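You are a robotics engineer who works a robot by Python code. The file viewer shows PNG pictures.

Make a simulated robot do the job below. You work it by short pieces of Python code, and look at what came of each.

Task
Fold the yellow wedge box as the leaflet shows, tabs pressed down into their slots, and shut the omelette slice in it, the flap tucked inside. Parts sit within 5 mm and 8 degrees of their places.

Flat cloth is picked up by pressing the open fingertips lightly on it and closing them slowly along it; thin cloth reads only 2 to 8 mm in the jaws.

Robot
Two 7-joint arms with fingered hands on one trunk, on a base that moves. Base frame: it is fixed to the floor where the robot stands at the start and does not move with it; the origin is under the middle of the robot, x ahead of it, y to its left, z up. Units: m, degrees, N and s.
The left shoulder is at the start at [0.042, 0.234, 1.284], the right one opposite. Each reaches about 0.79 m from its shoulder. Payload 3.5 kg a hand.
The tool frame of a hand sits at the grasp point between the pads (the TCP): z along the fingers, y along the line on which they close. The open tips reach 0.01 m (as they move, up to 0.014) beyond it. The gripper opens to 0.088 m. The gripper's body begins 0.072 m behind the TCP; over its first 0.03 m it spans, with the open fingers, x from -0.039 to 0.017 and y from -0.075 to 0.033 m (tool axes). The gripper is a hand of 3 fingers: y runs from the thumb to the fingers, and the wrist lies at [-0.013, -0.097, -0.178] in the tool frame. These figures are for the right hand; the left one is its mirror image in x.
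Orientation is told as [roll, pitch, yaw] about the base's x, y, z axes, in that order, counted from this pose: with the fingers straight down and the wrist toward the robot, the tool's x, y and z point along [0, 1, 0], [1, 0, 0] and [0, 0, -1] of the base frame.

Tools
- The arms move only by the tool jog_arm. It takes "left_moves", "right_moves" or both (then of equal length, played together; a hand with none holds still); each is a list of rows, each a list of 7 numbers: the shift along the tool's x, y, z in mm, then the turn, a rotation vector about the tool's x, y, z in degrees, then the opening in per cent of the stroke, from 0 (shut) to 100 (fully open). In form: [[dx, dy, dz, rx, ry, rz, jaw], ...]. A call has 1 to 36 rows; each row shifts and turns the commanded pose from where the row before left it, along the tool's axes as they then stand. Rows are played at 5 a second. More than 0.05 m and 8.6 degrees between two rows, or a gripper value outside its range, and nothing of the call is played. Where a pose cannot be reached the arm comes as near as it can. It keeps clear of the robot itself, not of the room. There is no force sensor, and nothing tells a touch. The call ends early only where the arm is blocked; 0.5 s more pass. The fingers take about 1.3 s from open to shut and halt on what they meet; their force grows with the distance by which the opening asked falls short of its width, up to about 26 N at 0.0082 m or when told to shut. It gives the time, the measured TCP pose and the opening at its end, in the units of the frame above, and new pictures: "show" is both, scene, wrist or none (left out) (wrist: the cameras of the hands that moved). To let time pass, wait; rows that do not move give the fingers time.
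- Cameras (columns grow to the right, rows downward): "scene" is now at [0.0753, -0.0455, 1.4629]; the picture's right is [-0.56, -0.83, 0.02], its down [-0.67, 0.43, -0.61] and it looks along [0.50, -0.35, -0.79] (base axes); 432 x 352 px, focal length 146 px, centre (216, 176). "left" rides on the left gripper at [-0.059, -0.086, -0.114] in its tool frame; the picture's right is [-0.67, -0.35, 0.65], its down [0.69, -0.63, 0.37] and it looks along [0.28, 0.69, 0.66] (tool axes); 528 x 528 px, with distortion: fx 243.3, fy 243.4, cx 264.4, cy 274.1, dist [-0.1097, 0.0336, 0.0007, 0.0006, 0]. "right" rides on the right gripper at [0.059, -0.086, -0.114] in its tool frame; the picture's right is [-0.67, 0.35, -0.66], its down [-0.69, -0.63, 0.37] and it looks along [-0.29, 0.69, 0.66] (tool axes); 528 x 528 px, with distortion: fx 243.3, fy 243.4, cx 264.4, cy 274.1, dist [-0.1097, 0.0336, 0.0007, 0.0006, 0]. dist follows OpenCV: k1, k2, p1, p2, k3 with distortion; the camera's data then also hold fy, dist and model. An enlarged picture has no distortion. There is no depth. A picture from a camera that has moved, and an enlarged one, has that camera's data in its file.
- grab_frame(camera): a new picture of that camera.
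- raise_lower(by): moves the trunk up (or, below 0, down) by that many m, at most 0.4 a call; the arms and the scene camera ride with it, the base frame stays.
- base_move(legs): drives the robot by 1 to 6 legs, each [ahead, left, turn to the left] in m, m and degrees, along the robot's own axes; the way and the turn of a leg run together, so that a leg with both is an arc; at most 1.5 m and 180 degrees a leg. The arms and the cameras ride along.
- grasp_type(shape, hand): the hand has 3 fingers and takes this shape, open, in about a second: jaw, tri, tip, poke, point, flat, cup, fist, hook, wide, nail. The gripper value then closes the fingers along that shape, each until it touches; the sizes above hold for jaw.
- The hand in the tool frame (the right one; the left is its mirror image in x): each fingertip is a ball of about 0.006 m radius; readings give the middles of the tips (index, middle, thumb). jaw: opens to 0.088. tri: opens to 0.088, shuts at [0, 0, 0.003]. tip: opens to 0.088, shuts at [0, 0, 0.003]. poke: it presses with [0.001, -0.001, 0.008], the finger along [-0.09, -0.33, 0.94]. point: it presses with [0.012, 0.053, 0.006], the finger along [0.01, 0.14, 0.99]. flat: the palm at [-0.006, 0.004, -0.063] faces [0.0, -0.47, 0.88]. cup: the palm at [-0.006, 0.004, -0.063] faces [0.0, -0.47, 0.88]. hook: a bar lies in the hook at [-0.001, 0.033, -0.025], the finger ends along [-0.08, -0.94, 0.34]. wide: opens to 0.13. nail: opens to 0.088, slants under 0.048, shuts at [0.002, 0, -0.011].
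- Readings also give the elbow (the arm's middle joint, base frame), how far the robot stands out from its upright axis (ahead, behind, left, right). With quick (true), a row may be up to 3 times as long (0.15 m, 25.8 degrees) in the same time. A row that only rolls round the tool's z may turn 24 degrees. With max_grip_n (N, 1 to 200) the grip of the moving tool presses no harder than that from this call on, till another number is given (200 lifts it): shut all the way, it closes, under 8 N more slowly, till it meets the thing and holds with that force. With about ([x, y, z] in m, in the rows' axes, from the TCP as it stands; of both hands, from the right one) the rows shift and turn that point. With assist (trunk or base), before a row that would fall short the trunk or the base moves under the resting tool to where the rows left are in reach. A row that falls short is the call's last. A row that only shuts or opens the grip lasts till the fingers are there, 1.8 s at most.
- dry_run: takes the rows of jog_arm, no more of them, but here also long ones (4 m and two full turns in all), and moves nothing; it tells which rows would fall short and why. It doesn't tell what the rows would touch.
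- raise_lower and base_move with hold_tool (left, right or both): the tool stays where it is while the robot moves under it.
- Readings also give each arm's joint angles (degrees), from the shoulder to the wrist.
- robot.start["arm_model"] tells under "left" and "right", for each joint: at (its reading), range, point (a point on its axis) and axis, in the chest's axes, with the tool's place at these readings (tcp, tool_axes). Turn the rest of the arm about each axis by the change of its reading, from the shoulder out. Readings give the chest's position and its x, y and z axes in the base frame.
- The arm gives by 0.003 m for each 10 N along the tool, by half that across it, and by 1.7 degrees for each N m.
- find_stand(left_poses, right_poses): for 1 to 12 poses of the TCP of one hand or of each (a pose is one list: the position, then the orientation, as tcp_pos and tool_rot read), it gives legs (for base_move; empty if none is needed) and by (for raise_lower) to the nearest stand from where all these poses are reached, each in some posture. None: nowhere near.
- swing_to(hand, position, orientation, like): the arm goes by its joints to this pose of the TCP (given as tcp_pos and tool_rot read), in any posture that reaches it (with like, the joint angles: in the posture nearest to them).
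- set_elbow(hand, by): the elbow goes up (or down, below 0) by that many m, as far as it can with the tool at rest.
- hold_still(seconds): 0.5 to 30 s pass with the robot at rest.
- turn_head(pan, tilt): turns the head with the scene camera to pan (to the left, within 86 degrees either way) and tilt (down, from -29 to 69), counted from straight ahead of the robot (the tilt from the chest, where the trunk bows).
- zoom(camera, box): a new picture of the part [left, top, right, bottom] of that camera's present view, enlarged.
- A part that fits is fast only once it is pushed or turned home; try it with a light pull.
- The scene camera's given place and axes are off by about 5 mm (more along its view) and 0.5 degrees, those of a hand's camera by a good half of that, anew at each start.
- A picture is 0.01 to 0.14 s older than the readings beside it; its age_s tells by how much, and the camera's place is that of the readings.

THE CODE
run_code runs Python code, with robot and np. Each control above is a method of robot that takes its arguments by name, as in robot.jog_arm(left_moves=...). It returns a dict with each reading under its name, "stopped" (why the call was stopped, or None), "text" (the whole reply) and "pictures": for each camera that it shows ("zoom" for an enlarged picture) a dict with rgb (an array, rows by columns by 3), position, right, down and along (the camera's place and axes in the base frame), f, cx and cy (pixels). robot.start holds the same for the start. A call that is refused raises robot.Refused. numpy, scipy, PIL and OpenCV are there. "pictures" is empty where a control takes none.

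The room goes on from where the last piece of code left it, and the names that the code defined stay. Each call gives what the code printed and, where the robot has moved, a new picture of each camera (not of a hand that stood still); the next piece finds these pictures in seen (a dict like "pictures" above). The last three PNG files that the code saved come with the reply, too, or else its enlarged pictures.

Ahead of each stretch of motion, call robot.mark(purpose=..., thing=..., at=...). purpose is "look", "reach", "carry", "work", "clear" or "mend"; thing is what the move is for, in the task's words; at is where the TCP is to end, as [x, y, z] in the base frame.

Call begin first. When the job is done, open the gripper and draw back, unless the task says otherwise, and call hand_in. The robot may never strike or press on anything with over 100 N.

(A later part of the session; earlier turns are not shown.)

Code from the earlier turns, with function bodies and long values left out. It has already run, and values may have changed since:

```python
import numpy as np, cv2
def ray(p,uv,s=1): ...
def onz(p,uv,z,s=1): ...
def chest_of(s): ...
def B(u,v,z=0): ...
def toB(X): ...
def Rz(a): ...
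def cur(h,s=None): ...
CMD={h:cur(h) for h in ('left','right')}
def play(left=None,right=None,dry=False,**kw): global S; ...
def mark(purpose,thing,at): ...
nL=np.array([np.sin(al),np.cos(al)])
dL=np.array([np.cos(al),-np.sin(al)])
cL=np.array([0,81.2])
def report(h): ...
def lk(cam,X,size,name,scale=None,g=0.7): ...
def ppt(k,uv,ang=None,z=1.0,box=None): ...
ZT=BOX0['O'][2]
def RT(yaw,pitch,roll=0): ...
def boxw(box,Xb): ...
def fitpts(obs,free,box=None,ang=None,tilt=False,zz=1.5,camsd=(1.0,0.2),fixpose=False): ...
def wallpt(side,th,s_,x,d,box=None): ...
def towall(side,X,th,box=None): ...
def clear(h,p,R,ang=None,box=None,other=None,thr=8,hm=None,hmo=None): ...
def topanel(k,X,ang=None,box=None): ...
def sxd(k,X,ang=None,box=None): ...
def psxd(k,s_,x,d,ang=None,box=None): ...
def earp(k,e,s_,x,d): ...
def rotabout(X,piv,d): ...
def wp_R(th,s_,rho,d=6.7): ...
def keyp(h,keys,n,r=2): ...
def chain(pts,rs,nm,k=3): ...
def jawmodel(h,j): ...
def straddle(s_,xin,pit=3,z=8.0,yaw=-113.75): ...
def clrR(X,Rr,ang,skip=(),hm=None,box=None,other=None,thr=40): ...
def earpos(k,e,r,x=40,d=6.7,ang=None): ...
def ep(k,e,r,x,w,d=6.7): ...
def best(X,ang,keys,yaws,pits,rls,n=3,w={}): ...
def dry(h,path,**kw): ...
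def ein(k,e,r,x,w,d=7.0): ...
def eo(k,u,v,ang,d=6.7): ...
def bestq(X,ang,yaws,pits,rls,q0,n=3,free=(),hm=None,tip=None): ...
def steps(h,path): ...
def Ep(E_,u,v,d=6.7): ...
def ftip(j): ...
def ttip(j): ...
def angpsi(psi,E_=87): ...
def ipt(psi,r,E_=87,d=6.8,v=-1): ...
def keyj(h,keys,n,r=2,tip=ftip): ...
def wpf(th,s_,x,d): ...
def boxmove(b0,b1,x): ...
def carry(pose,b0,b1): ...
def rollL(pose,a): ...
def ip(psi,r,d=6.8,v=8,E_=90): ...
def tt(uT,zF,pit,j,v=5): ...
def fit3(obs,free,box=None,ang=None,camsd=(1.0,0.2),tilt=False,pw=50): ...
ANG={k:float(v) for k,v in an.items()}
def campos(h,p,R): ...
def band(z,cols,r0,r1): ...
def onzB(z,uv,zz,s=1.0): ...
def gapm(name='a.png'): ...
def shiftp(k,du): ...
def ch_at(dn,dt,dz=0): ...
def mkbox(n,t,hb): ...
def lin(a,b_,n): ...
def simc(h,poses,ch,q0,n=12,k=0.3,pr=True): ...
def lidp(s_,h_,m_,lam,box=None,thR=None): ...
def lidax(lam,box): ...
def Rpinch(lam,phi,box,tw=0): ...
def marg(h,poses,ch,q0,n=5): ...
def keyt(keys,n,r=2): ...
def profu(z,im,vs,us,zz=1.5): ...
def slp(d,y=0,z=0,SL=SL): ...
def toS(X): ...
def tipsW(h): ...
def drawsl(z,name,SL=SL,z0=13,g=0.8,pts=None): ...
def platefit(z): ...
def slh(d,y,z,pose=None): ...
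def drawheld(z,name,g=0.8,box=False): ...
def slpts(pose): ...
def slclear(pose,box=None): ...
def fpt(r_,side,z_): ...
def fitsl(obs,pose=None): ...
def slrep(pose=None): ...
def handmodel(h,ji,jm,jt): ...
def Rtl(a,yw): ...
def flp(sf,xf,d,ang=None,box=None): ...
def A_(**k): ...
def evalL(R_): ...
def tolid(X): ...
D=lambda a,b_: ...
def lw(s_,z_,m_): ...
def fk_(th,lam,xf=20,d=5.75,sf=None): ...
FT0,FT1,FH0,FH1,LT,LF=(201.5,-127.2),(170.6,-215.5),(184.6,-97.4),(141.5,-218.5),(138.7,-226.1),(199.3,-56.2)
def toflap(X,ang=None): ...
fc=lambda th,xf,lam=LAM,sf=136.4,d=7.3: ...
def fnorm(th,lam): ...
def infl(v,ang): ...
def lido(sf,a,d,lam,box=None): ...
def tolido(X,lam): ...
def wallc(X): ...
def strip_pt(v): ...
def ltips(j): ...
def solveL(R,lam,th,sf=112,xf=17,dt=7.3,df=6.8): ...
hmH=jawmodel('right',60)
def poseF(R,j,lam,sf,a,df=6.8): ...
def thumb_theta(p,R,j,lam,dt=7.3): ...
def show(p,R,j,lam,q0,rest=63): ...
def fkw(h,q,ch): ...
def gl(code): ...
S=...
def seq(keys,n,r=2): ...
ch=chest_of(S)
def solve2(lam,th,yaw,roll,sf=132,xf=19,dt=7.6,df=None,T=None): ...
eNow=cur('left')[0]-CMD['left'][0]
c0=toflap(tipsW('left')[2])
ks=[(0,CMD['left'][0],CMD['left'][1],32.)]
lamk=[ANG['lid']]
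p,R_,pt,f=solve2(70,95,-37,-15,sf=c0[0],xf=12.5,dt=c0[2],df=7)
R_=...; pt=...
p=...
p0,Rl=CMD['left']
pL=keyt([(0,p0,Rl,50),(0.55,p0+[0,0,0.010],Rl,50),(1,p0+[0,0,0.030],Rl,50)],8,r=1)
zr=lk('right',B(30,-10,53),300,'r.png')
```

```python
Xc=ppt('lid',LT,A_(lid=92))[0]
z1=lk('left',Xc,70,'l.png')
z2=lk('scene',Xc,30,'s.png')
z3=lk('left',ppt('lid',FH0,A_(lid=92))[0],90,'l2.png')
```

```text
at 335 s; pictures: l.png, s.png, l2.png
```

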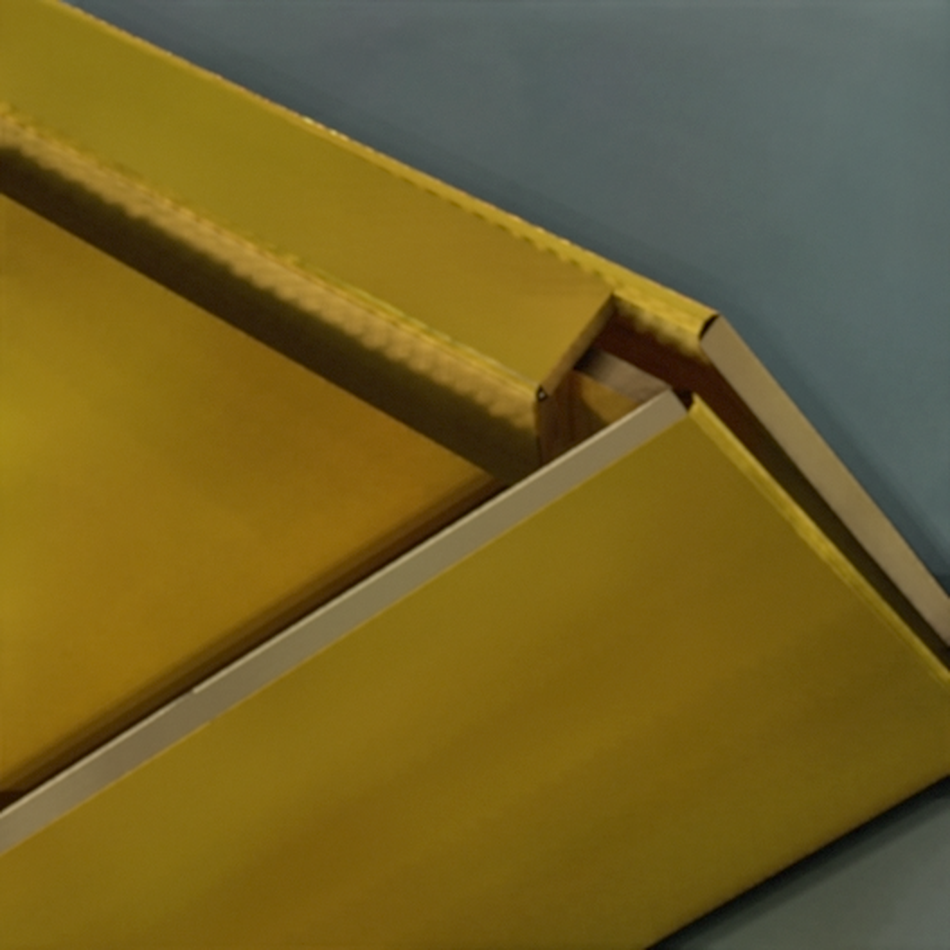

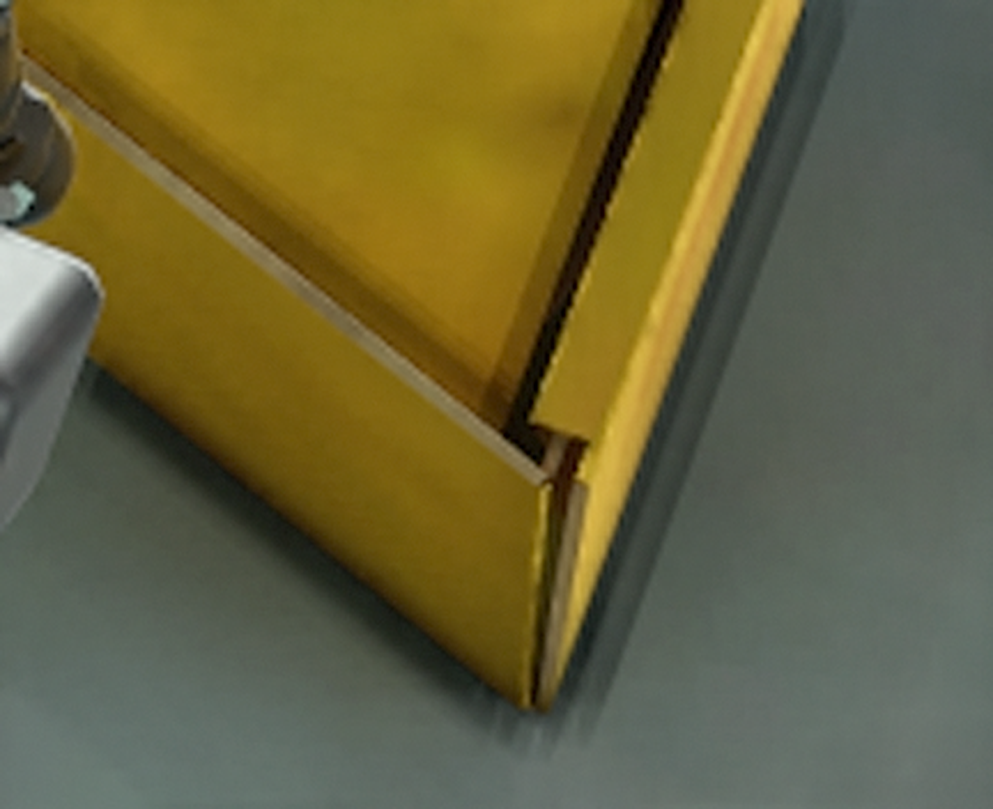

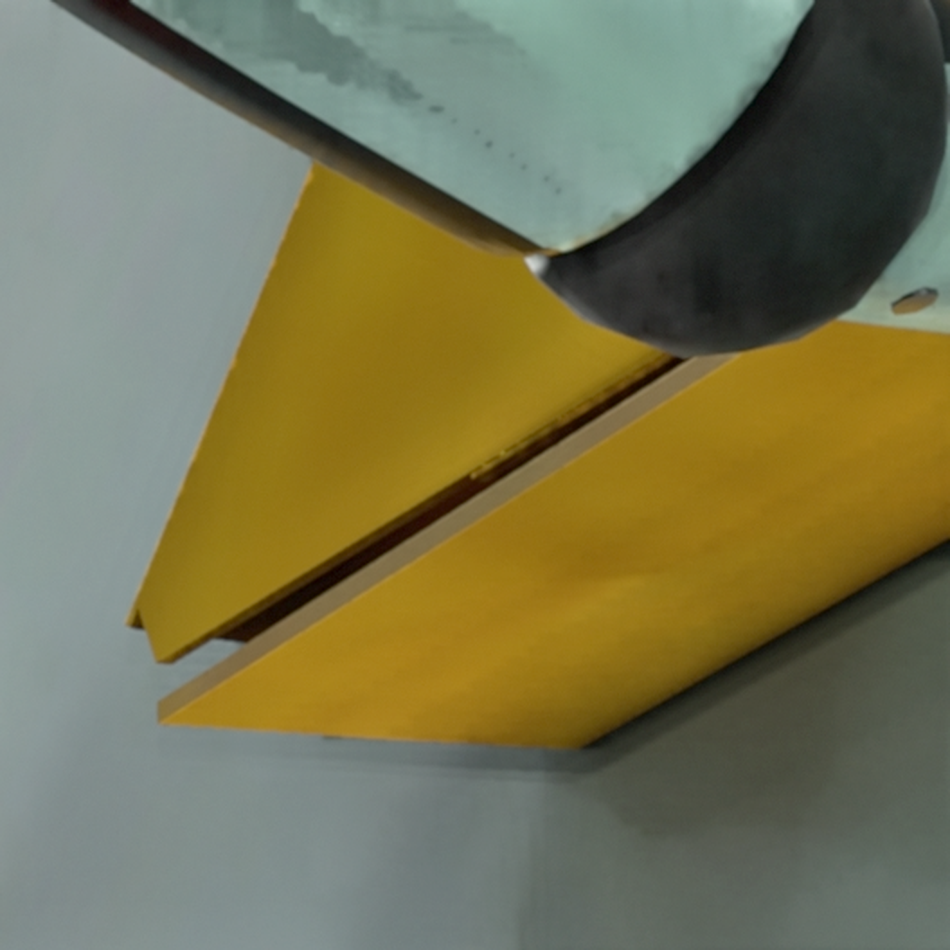

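```python
def planeof(z,a,b_):
    o,d1=ray(z,a,z['s']); _,d2=ray(z,b_,z['s']); n_=np.cross(d1,d2); return o,n_/np.linalg.norm(n_)
def line2(P1,P2,vs):
    out=[]
    ev=(B(0,1,0)-B(0,0,0))*1000
    for v in vs:
        A=np.array([P1[1],P2[1],ev]); bb=np.array([P1[1]@P1[0],P2[1]@P2[0],ev@B(0,v,0)]); out.append(toB(np.linalg.solve(A,bb)).round(1))
    return out
z4=lk('right',B(5,10,53),130,'r.png')
z5=lk('left',B(5,0,53),170,'l.png')
print('lid edge',line2(planeof(z1,(0,190),(500,483)),planeof(zr,(0,925),(788,378)),(-70,0,65)))
print('strip inner',line2(planeof(z1,(0,108),(537,388)),planeof(zr,(30,948),(660,497)),(-70,0,65)))
```

```text
lid edge [array([  5.7, -70. ,  60.5]), array([ 6.5,  0. , 54.2]), array([ 7.2, 65. , 48.4])]
strip inner [array([  1.6, -70. ,  45.9]), array([ 2.4,  0. , 50. ]), array([ 3.2, 65. , 53.7])]
at 335 s; pictures: r.png, l.png
```

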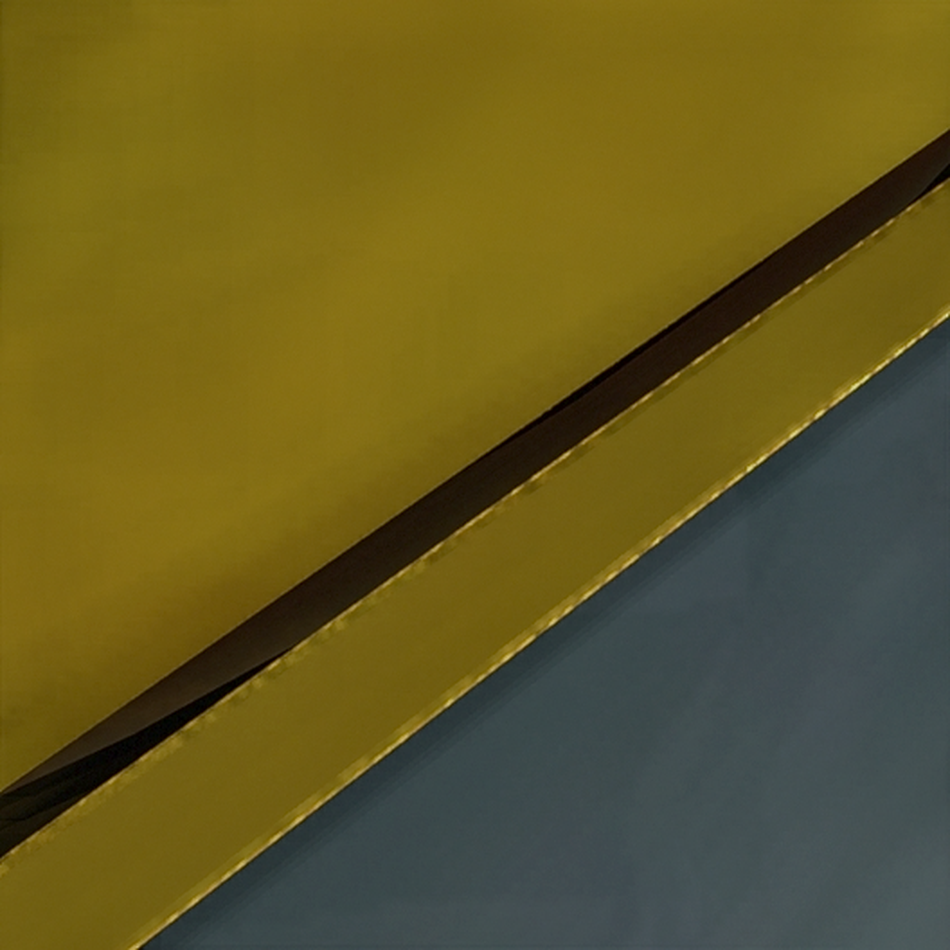

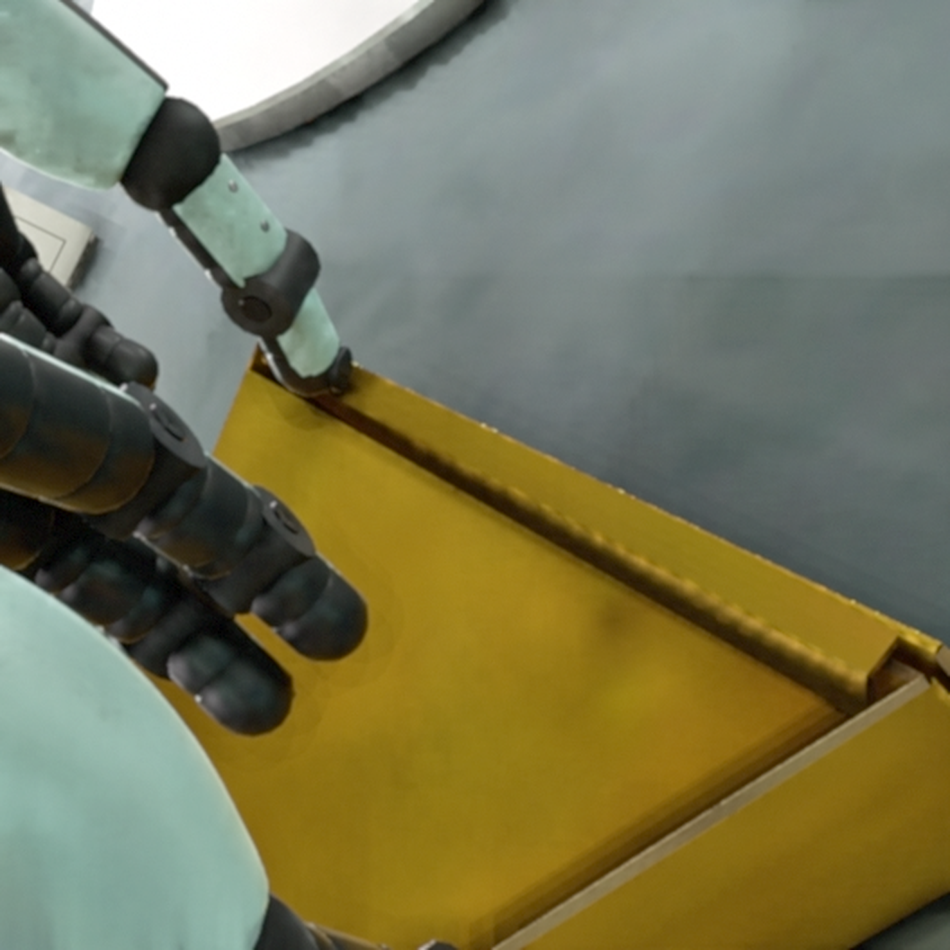

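```python
pr,Rr=CMD['right']; p0,Rl=CMD['left']
N=12
pR=keyt([(0,pr,Rr,60),(0.4,pr+[0,0,0.007],Rr,60),(1,pr+[0,0,0.024],Rr,60)],N,r=1)
Rv=RT(-55,-12,-5); pv=B(175,45,105)
camv=pv+Rv@np.array([-0.059,-0.086,-0.114]); print(toB(camv))
pL=keyt([(0,p0,Rl,50),(0.4,p0*0.65+pv*0.35+[0,0,0.006],RT(-43,-7,-3),50),(1,pv,Rv,50)],N)
print(steps('left',pL),dry('left',pL))
simc('left',[CMD['left']]+[p[:2] for p in pL[3::4]],chest_of(S),S['left_joint angles'],n=4)
for p in pL[2::3]: print(clear('left',p[0],p[1],A_(lid=92,flap=84),other=cur('right'),hm=jawmodel('left',50),hmo=hmH,thr=20))
```

```text
[197.58 162.1  203.23]
(np.float64(14.6), np.float64(2.2)) every row is in reach
      [ 94.  59. -82. 126.  66. -59.  80.] min margin 18 err 0.0 min|j6| 59 elbow [  9. 189. 318.]
      [ 92.  70. -83. 123.  74. -40.  52.] min margin 18 err 0.0 min|j6| 40 elbow [-27. 233. 327.]
      [ 91.  76. -85. 117.  98. -29.  15.] min margin 22 err 0.0 min|j6| 29 elbow [-51. 254. 333.]
{}
{}
{}
{}
at 335 s; pictures: scene
```

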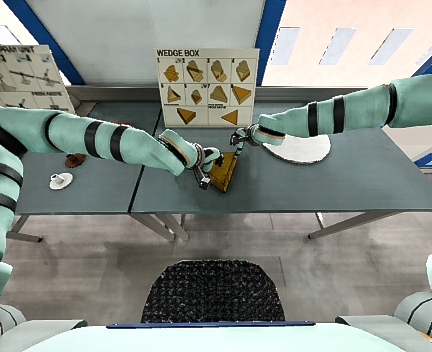

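```python
Rv=RT(-52,-8,2); pv=B(160,50,110)
camv=pv+Rv@np.array([-0.059,-0.086,-0.114]); Ax=np.array([[-0.67,-0.35,0.65],[0.69,-0.63,0.37],[0.28,0.69,0.66]])
for X in (B(5,72,52),B(5,-70,52),B(90,-40,52)):
    c_=Ax@(Rv.T@(X-camv)); print(toB(camv).round(0),(264+243*c_[:2]/c_[2]).round(0))
pL=keyt([(0,p0,Rl,50),(0.4,p0*0.65+pv*0.35+[0,0,0.006],RT(-42,-6,-1),50),(1,pv,Rv,50)],N)
print(steps('left',pL))
mark('clear','wedge box',pv)
play(left=pL,right=pR)
zl=lk('left',B(40,0,52),190,'l.png')
zs=lk('scene',B(75,5,50),95,'s.png')
zr=lk('right',B(30,-10,53),300,'r.png')
```

```text
[160. 169. 209.] [421. 157.]
[160. 169. 209.] [298. 184.]
[160. 169. 209.] [286. 246.]
(np.float64(12.9), np.float64(1.7))
t=337.7 left: tcpB [160.   49.1 110.1] err [-0.  -0.9  0.1] roterr [-0.2  0.1  0.2] tipB [141.7  29.4 110.2] tips [[-5.1, 28.1, 3.2], [9.7, 28.0, 3.4], [-0.3, -28.8, 2.1]] open 0.0433
    q [93.6, 73.7, -82.9, 123.9, 78.0, -42.1, 43.7] elbow [0.286, 0.1902, 1.1394]
t=337.7 right: tcpB [ 13.2 -76.7  82.2] err [-0.2 -0.2  0.4] roterr [ 0.6 -0.2 -0.1] tipB [  31.  -103.6   80.2] tips [[4.2, 32.0, 3.0], [-9.1, 32.2, 2.7], [0.5, -32.7, 3.3]] open 0.053
    q [114.2, 57.0, -110.1, 109.6, -136.3, 44.4, -91.0] elbow [0.168, -0.6259, 1.1917]
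at 338 s; pictures: scene, right, left, l.png, s.png, r.png
```

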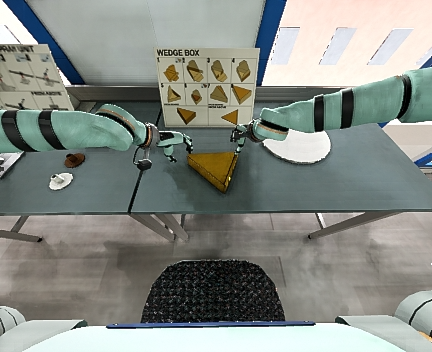

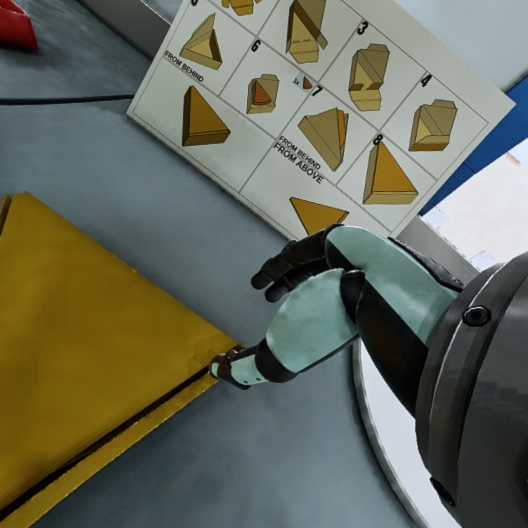

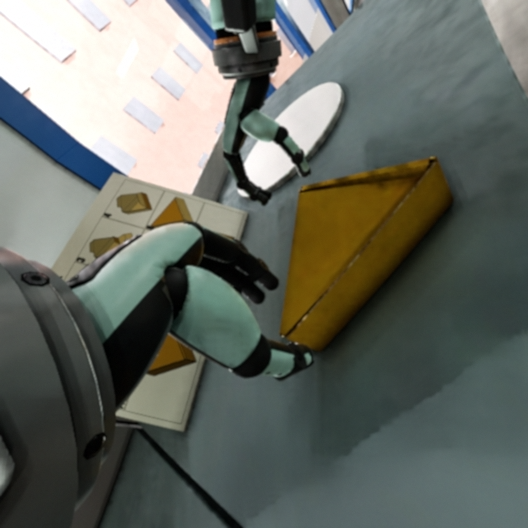

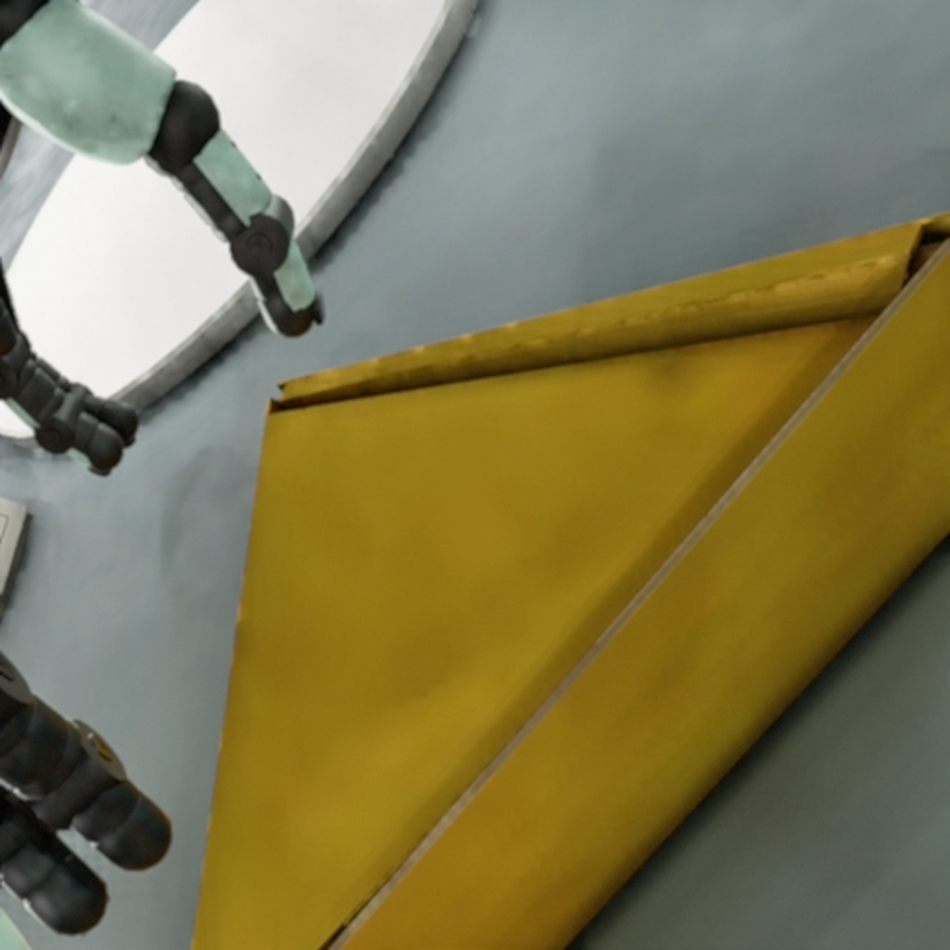

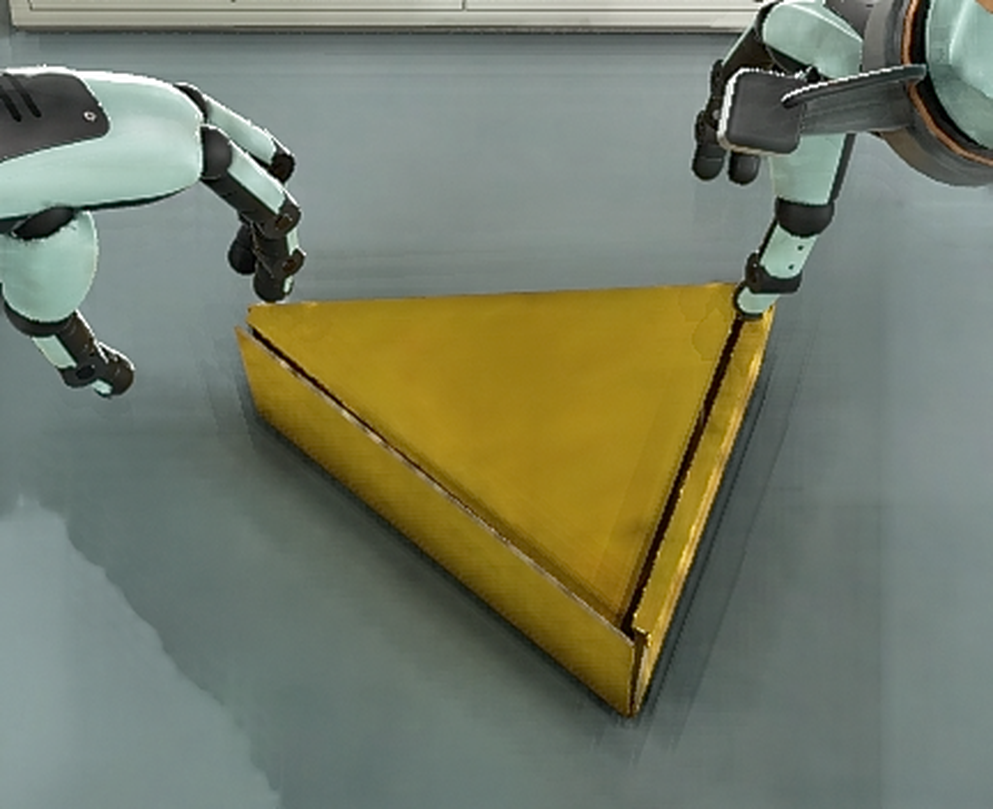

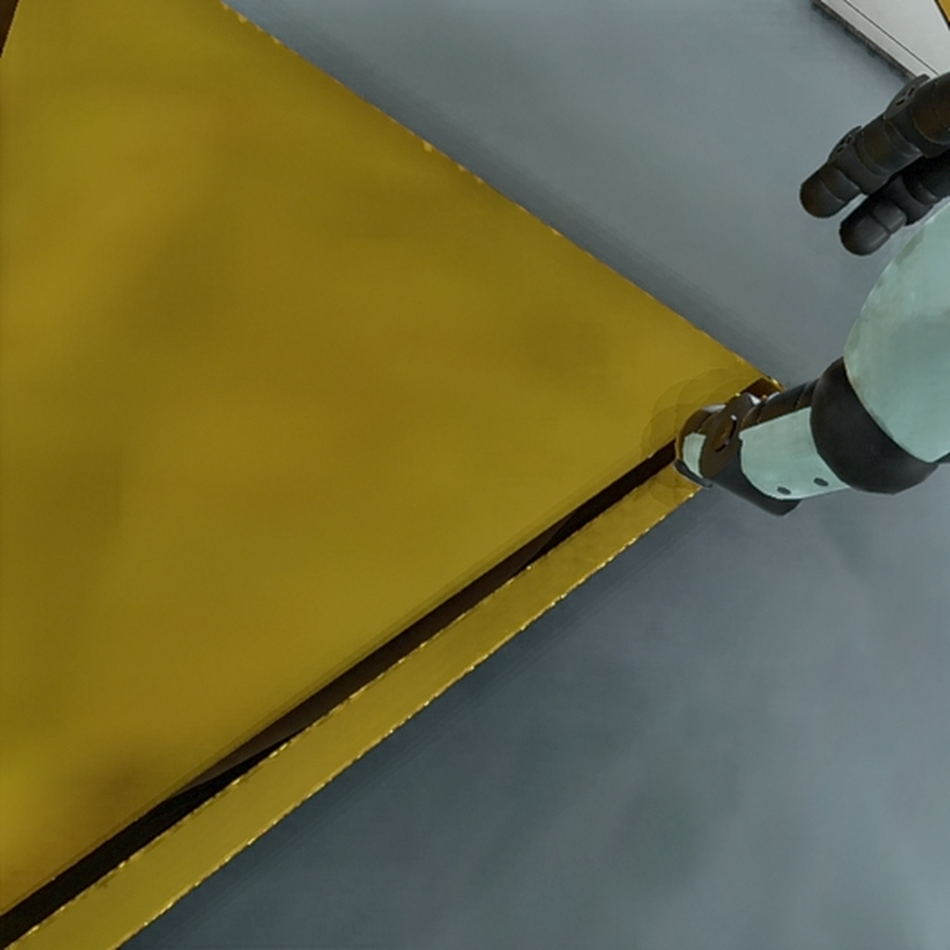

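```python
za=lk('left',B(5,45,50),70,'l.png')
zb=lk('left',B(5,-62,52),50,'l2.png')
print('lid edge',line2(planeof(zl,(270,412),(872,316)),planeof(zr,(0,914),(757,375)),(-76,0,70)))
print('strip inner',line2(planeof(zl,(288,398),(905,252)),planeof(zr,(15,946),(672,463)),(-76,0,70)))
print('strip outer',line2(planeof(zl,(283,383),(922,220)),planeof(zr,(115,948),(700,487)),(-76,0,70)))
```

```text
lid edge [array([  7.2, -76. ,  55.3]), array([ 7.5,  0. , 50.6]), array([ 7.8, 70. , 46.2])]
strip inner [array([  2.4, -76. ,  53.9]), array([ 2.9, -0. , 54.1]), array([ 3.3, 70. , 54.3])]
strip outer [array([ -5.1, -76. ,  52.4]), array([-4.6, -0. , 52.7]), array([-4.1, 70. , 53. ])]
at 338 s; pictures: l.png, l2.png
```

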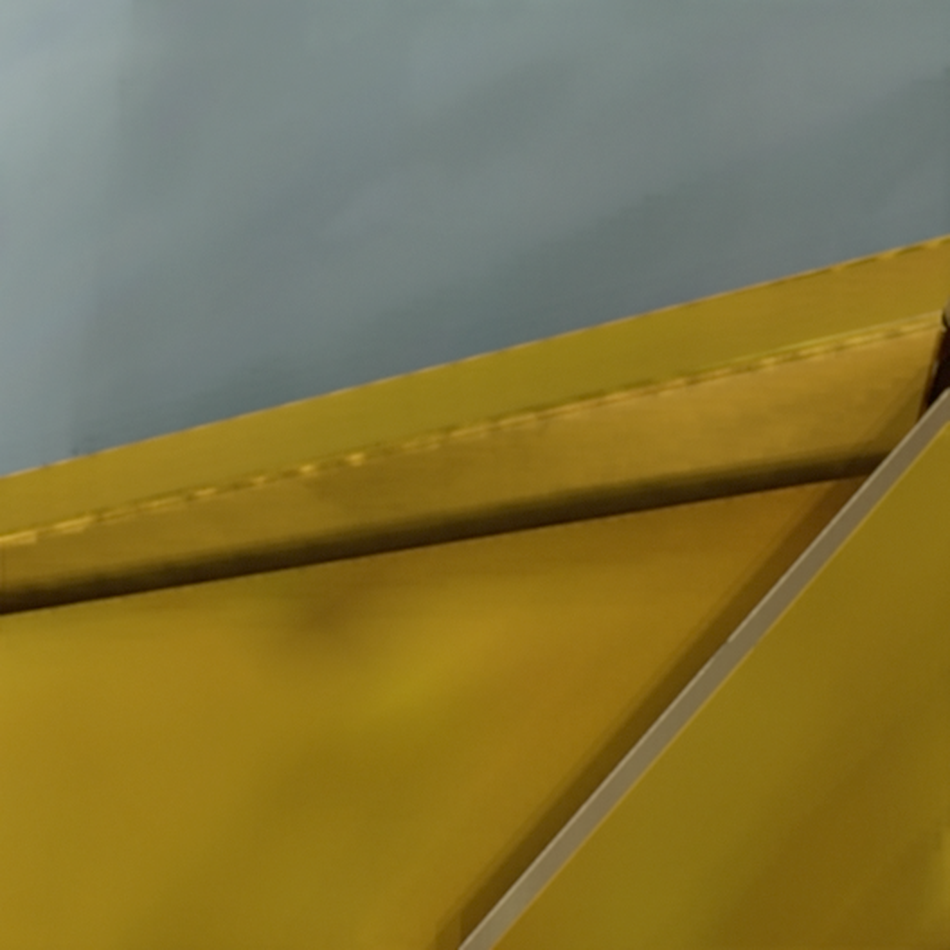

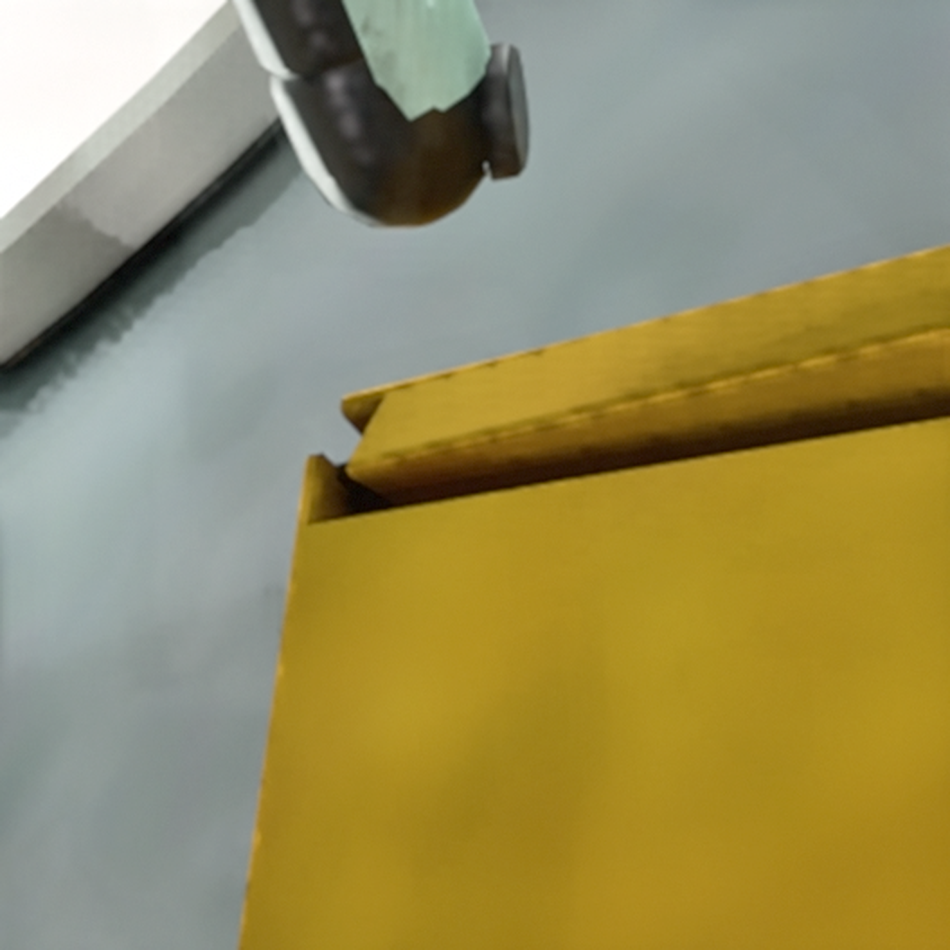

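```python
zc=lk('right',B(8,-70,52),60,'r.png')
zd=lk('scene',B(165,0,40),30,'s.png')
ze=lk('left',B(165,0,45),70,'l.png')
```

```text
at 338 s; pictures: r.png, s.png, l.png
```

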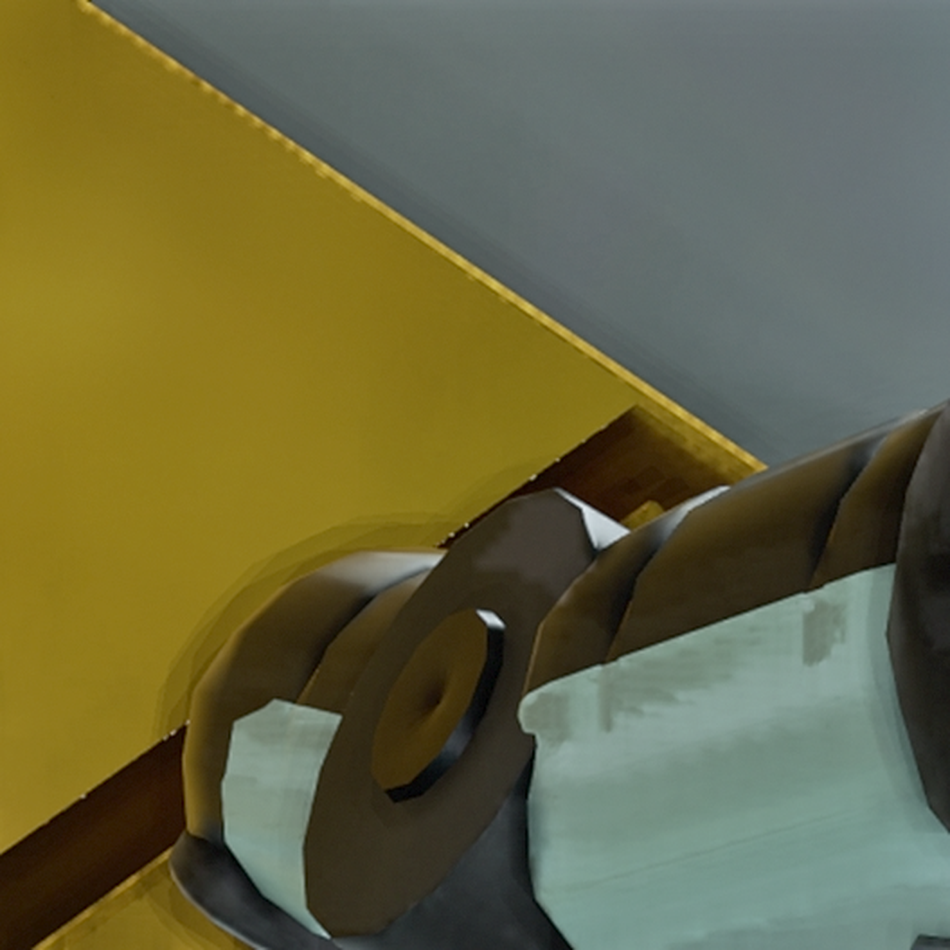

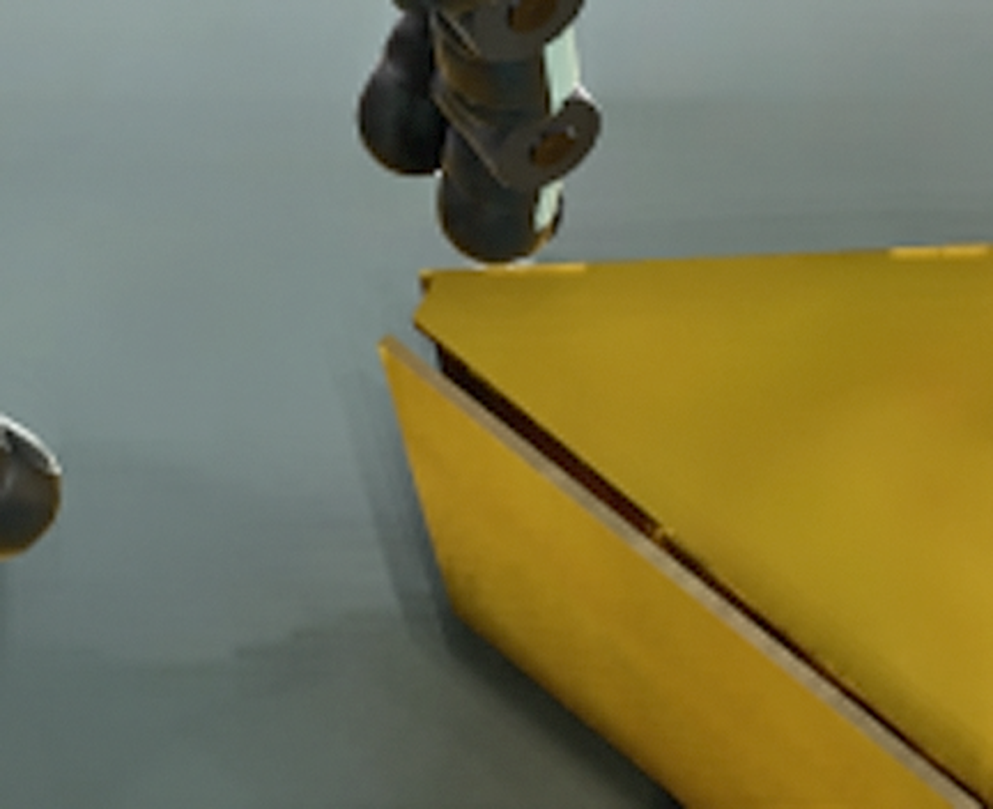

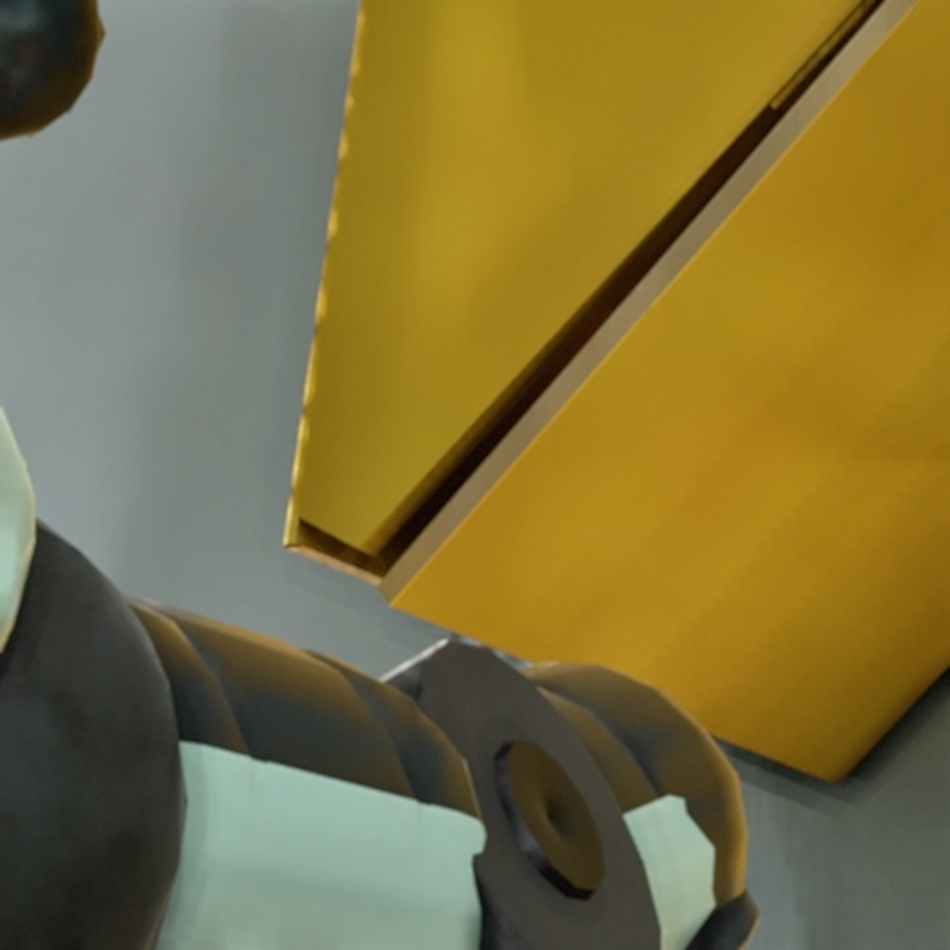

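```python
def wr(X):
    q=toB(X)*[1,-1,1]; return np.array([(q[:2]-cL)@dL,(q[:2]-cL)@nL,q[2]]).round(1)
H=lambda z,uv,h: onz(z,uv,ZT+h/1000,z['s'])
print('left cam')
for nm_,z,uv,h in [('R top rear outer',zb,(308,457),53.2),('R top rear inner',zb,(325,455),53.2),('strip inner corner',zb,(348,470),54),('E top corner',zb,(343,398),53.5),('lid rear corner',zb,(310,524),54),('R top front outer',ze,(285,546),53.2)]:
    print(nm_,toB(H(z,uv,h)).round(1),wr(H(z,uv,h)))
for nm_,z,uv,h in [('L top front inner',ze,(382,588),53.2),('L top front outer',ze,(391,606),53.2),('L bottom front',ze,(838,782),0),('lid front',ze,(365,543),53.7),('FH0 top',ze,(768,106),51.8),('L inner near FH0',ze,(790,105),53.2),('strip inner cornerL',za,(942,312),54),('L inner rear',za,(948,392),53.2)]:
    print(nm_,toB(H(z,uv,h)).round(1),wallc(H(z,uv,h)).round(1))
print('right cam')
for nm_,z,uv,h in [('hinge outer a',zc,(85,0),53.6),('hinge outer b',zc,(765,467),53.6),('lid rear corner',zc,(637,405),54),('strip corner',zc,(650,502),54),('hinge c',zr,(225,0),53.6)]:
    print(nm_,toB(H(z,uv,h)).round(1),wr(H(z,uv,h)))
print('scene')
for nm_,z,uv,h in [('R top front',zd,(421,272),53.4),('L top front',zd,(380,345),53.2),('L bottom front',zd,(456,615),0),('L bottom rear',zs,(628,716),0),('L top rear',zs,(632,645),53.2)]:
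    print(nm_,toB(H(z,uv,h)).round(1),wr(H(z,uv,h)),wallc(H(z,uv,h)).round(1))
print('thumb',wr(tipsW('right')[2]))
```

```text
left cam
R top rear outer [ -0.1 -80.2  53.2] [ 0.3 -0.9 53.2]
R top rear inner [  0.1 -78.3  53.2] [ 1.3 -2.6 53.2]
strip inner corner [  2.9 -73.6  54. ] [ 5.7 -5.8 54. ]
E top corner [ -4.6 -78.9  53.5] [-3.3 -4.  53.5]
lid rear corner [  7.1 -75.1  54. ] [ 9.  -2.8 54. ]
R top front outer [175.4  -5.3  53.2] [191.2   1.2  53.2]
L top front inner [174.8   5.   53.2] [190.7   0.7  53.2]
L top front outer [175.6   6.4  53.2] [190.8   2.3  53.2]
L bottom front [175.    4.1   0. ] [191.2  -0.1   0. ]
lid front [172.7   2.3  53.7] [189.8  -2.6  53.7]
FH0 top [135.7  18.5  51.8] [149.4  -2.7  51.8]
L inner near FH0 [135.4  21.5  53.2] [148.   -0.1  53.2]
strip inner cornerL [ 3.1 76.1 54. ] [ 4.9 -3.4 54. ]
L inner rear [ 9.1 77.8 53.2] [ 9.6  0.5 53.2]
right cam
hinge outer a [ 35.3 -66.4  53.6] [38.3  0.7 53.6]
hinge outer b [  0.4 -81.2  53.6] [ 0.4  0.1 53.6]
lid rear corner [  6.1 -77.4  54. ] [ 7.1 -1.  54. ]
strip corner [  2.2 -75.2  54. ] [ 4.5 -4.6 54. ]
hinge c [145.3 -20.7  53.6] [157.4   3.2  53.6]
scene
R top front [173.9  -4.5  53.4] [190.1  -0.2  53.4] [193.7  -8.4  53.4]
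L top front [173.8   6.8  53.2] [194.5 -10.6  53.2] [189.    1.9  53.2]
L bottom front [173.9   4.6   0. ] [193.7  -8.5   0. ] [190.  -0.   0.]
L bottom rear [-0.5 80.7  0. ] [  64.8 -148.4    0. ] [-0.2 -0.7  0. ]
L top rear [ 0.8 82.4 53.2] [  66.6 -149.5   53.2] [ 0.2  1.5 53.2]
thumb [ 14.7 -31.5  79.1]
at 338 s; pictures: none, as the robot has not moved
```

```python
def wrp(s_,lat,z_):
    q=cL+s_*dL+lat*nL; return B(q[0],-q[1],z_)
mIn=(wrp(0,-1,0)-wrp(0,0,0))*1000
pr,Rr=CMD['right']; tth=np.array([0.0004,-0.0329,0.0024])
pC=wrp(32,-0.3,60.0)-Rr@tth; print(toB(pC),toB(pr))
pR=keyt([(0,pr,Rr,60),(0.55,pC+[0,0,0.007],Rr,60),(1,pC+[0,0,-0.0012],Rr,60)],10)
print(steps('right',pR))
mark('mend','lid',pR[-1][0])
play(right=pR)
print(wr(tipsW('right')[2]))
zl0=zl; za0=za; zb0=zb; ze0=ze
zl=lk('left',B(40,0,52),190,'l.png')
zc=lk('right',wrp(25,-8,54),110,'r.png')
za=lk('left',B(5,45,50),70,'l2.png')
```

```text
[ 42.11 -98.3   62.21] [ 13.44 -76.46  81.81]
(np.float64(11.2), np.float64(0.0))
t=339.9 right: tcpB [ 42.4 -97.1  63.9] err [0.3 1.2 2.9] roterr [ 0.6 -0.1  0. ] tipB [  60.2 -124.    61.8] tips [[4.2, 32.0, 3.0], [-9.1, 32.2, 2.7], [0.6, -33.7, 3.2]] open 0.0533
    q [111.4, 50.4, -109.4, 99.9, -133.0, 41.7, -93.4] elbow [0.1926, -0.6068, 1.175]
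[33.1 -2.1 61. ]
at 340 s; pictures: scene, right, l.png, r.png, l2.png
```

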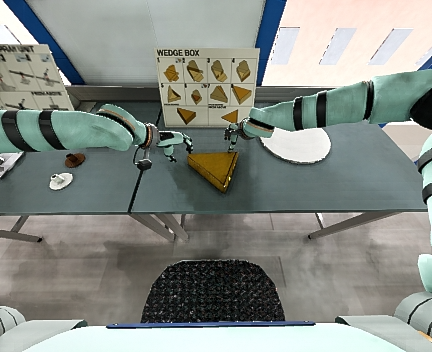

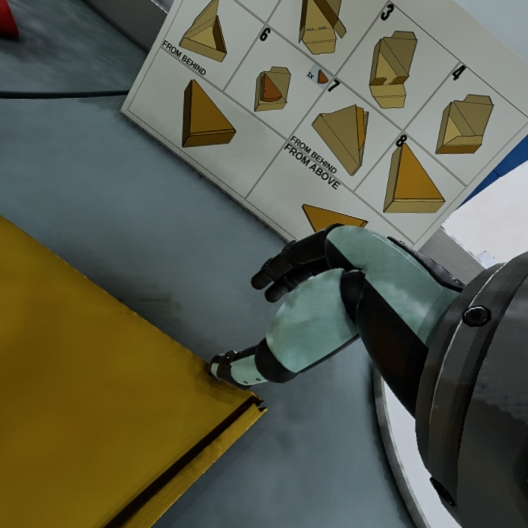

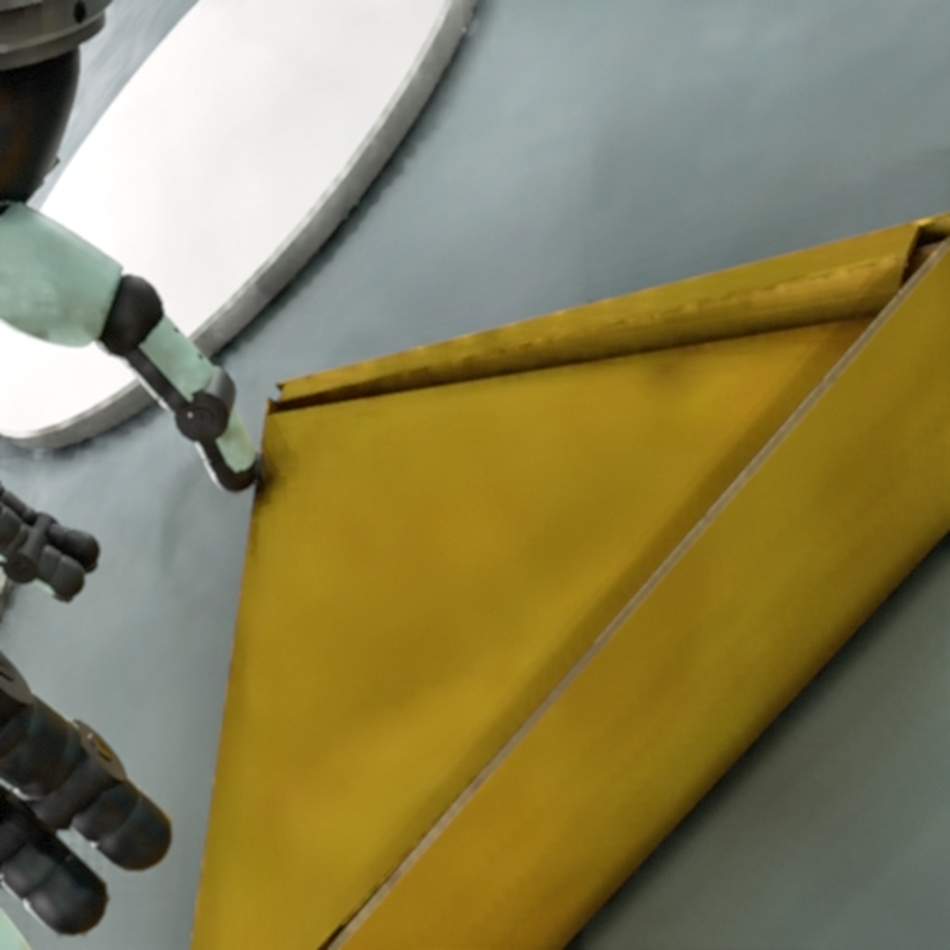

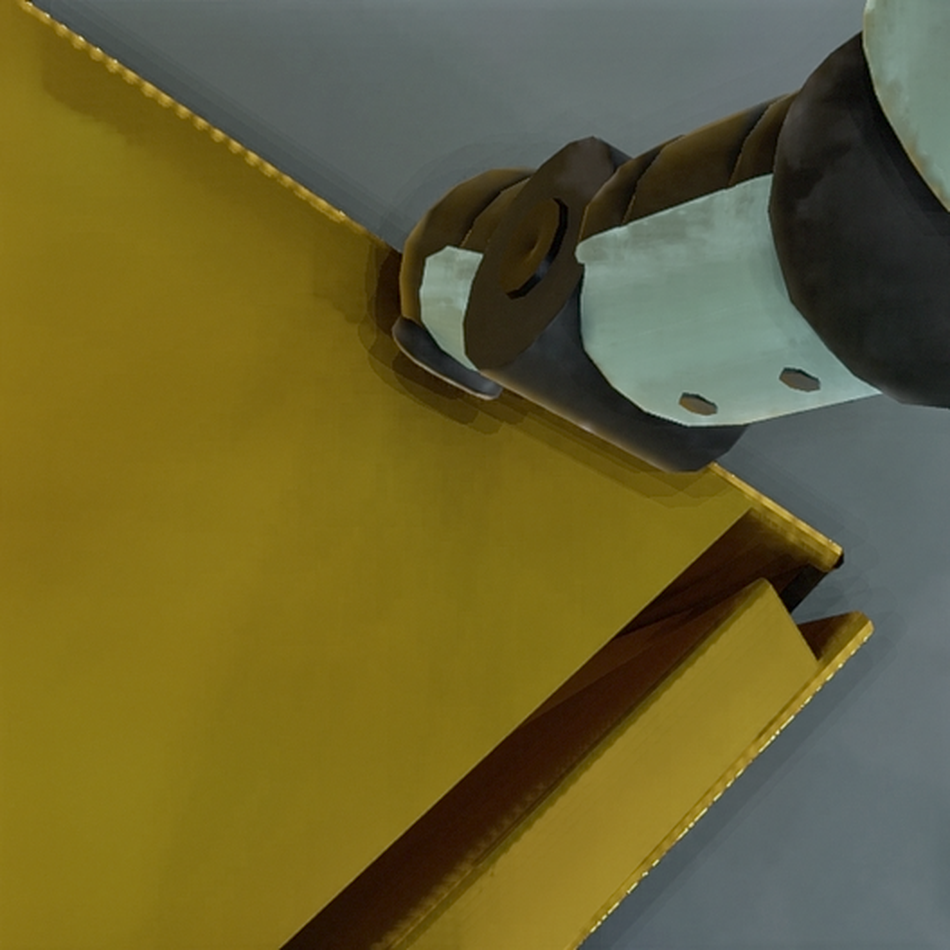

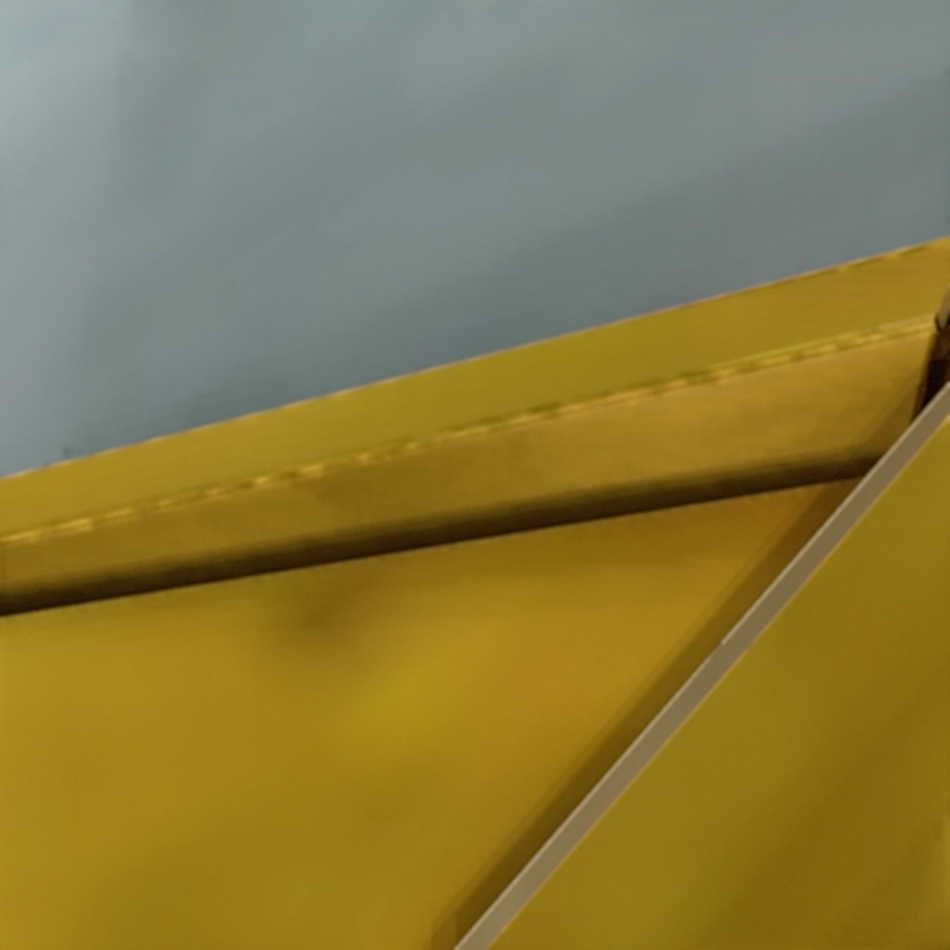

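```python
pr,Rr=CMD['right']; pD=pr+[0,0,0.0008]
pR=keyt([(0,pr,Rr,60),(1,pD+mIn*0.003,Rr,60)],4,r=1)
mark('mend','lid',pR[-1][0])
play(right=pR)
print(wr(tipsW('right')[2]))
def looks():
    global zl,zc,za
    zl=lk('left',B(40,0,52),190,'l.png'); zc=lk('right',wrp(25,-8,54),110,'r.png'); za=lk('left',B(5,45,50),70,'l2.png')
looks()
```

```text
t=341.2 right: tcpB [ 41.3 -96.2  62. ] err [ 0.4 -0.7  0.2] roterr [0.6 0.  0. ] tipB [  59.2 -123.1   59.9] tips [[4.2, 32.0, 3.0], [-9.1, 32.2, 2.7], [0.2, -32.4, 2.7]] open 0.0515
    q [111.6, 50.6, -109.3, 100.6, -133.6, 42.2, -92.9] elbow [0.191, -0.6077, 1.1736]
[32.1 -2.  59.5]
at 341 s; pictures: scene, l.png, r.png, l2.png
```

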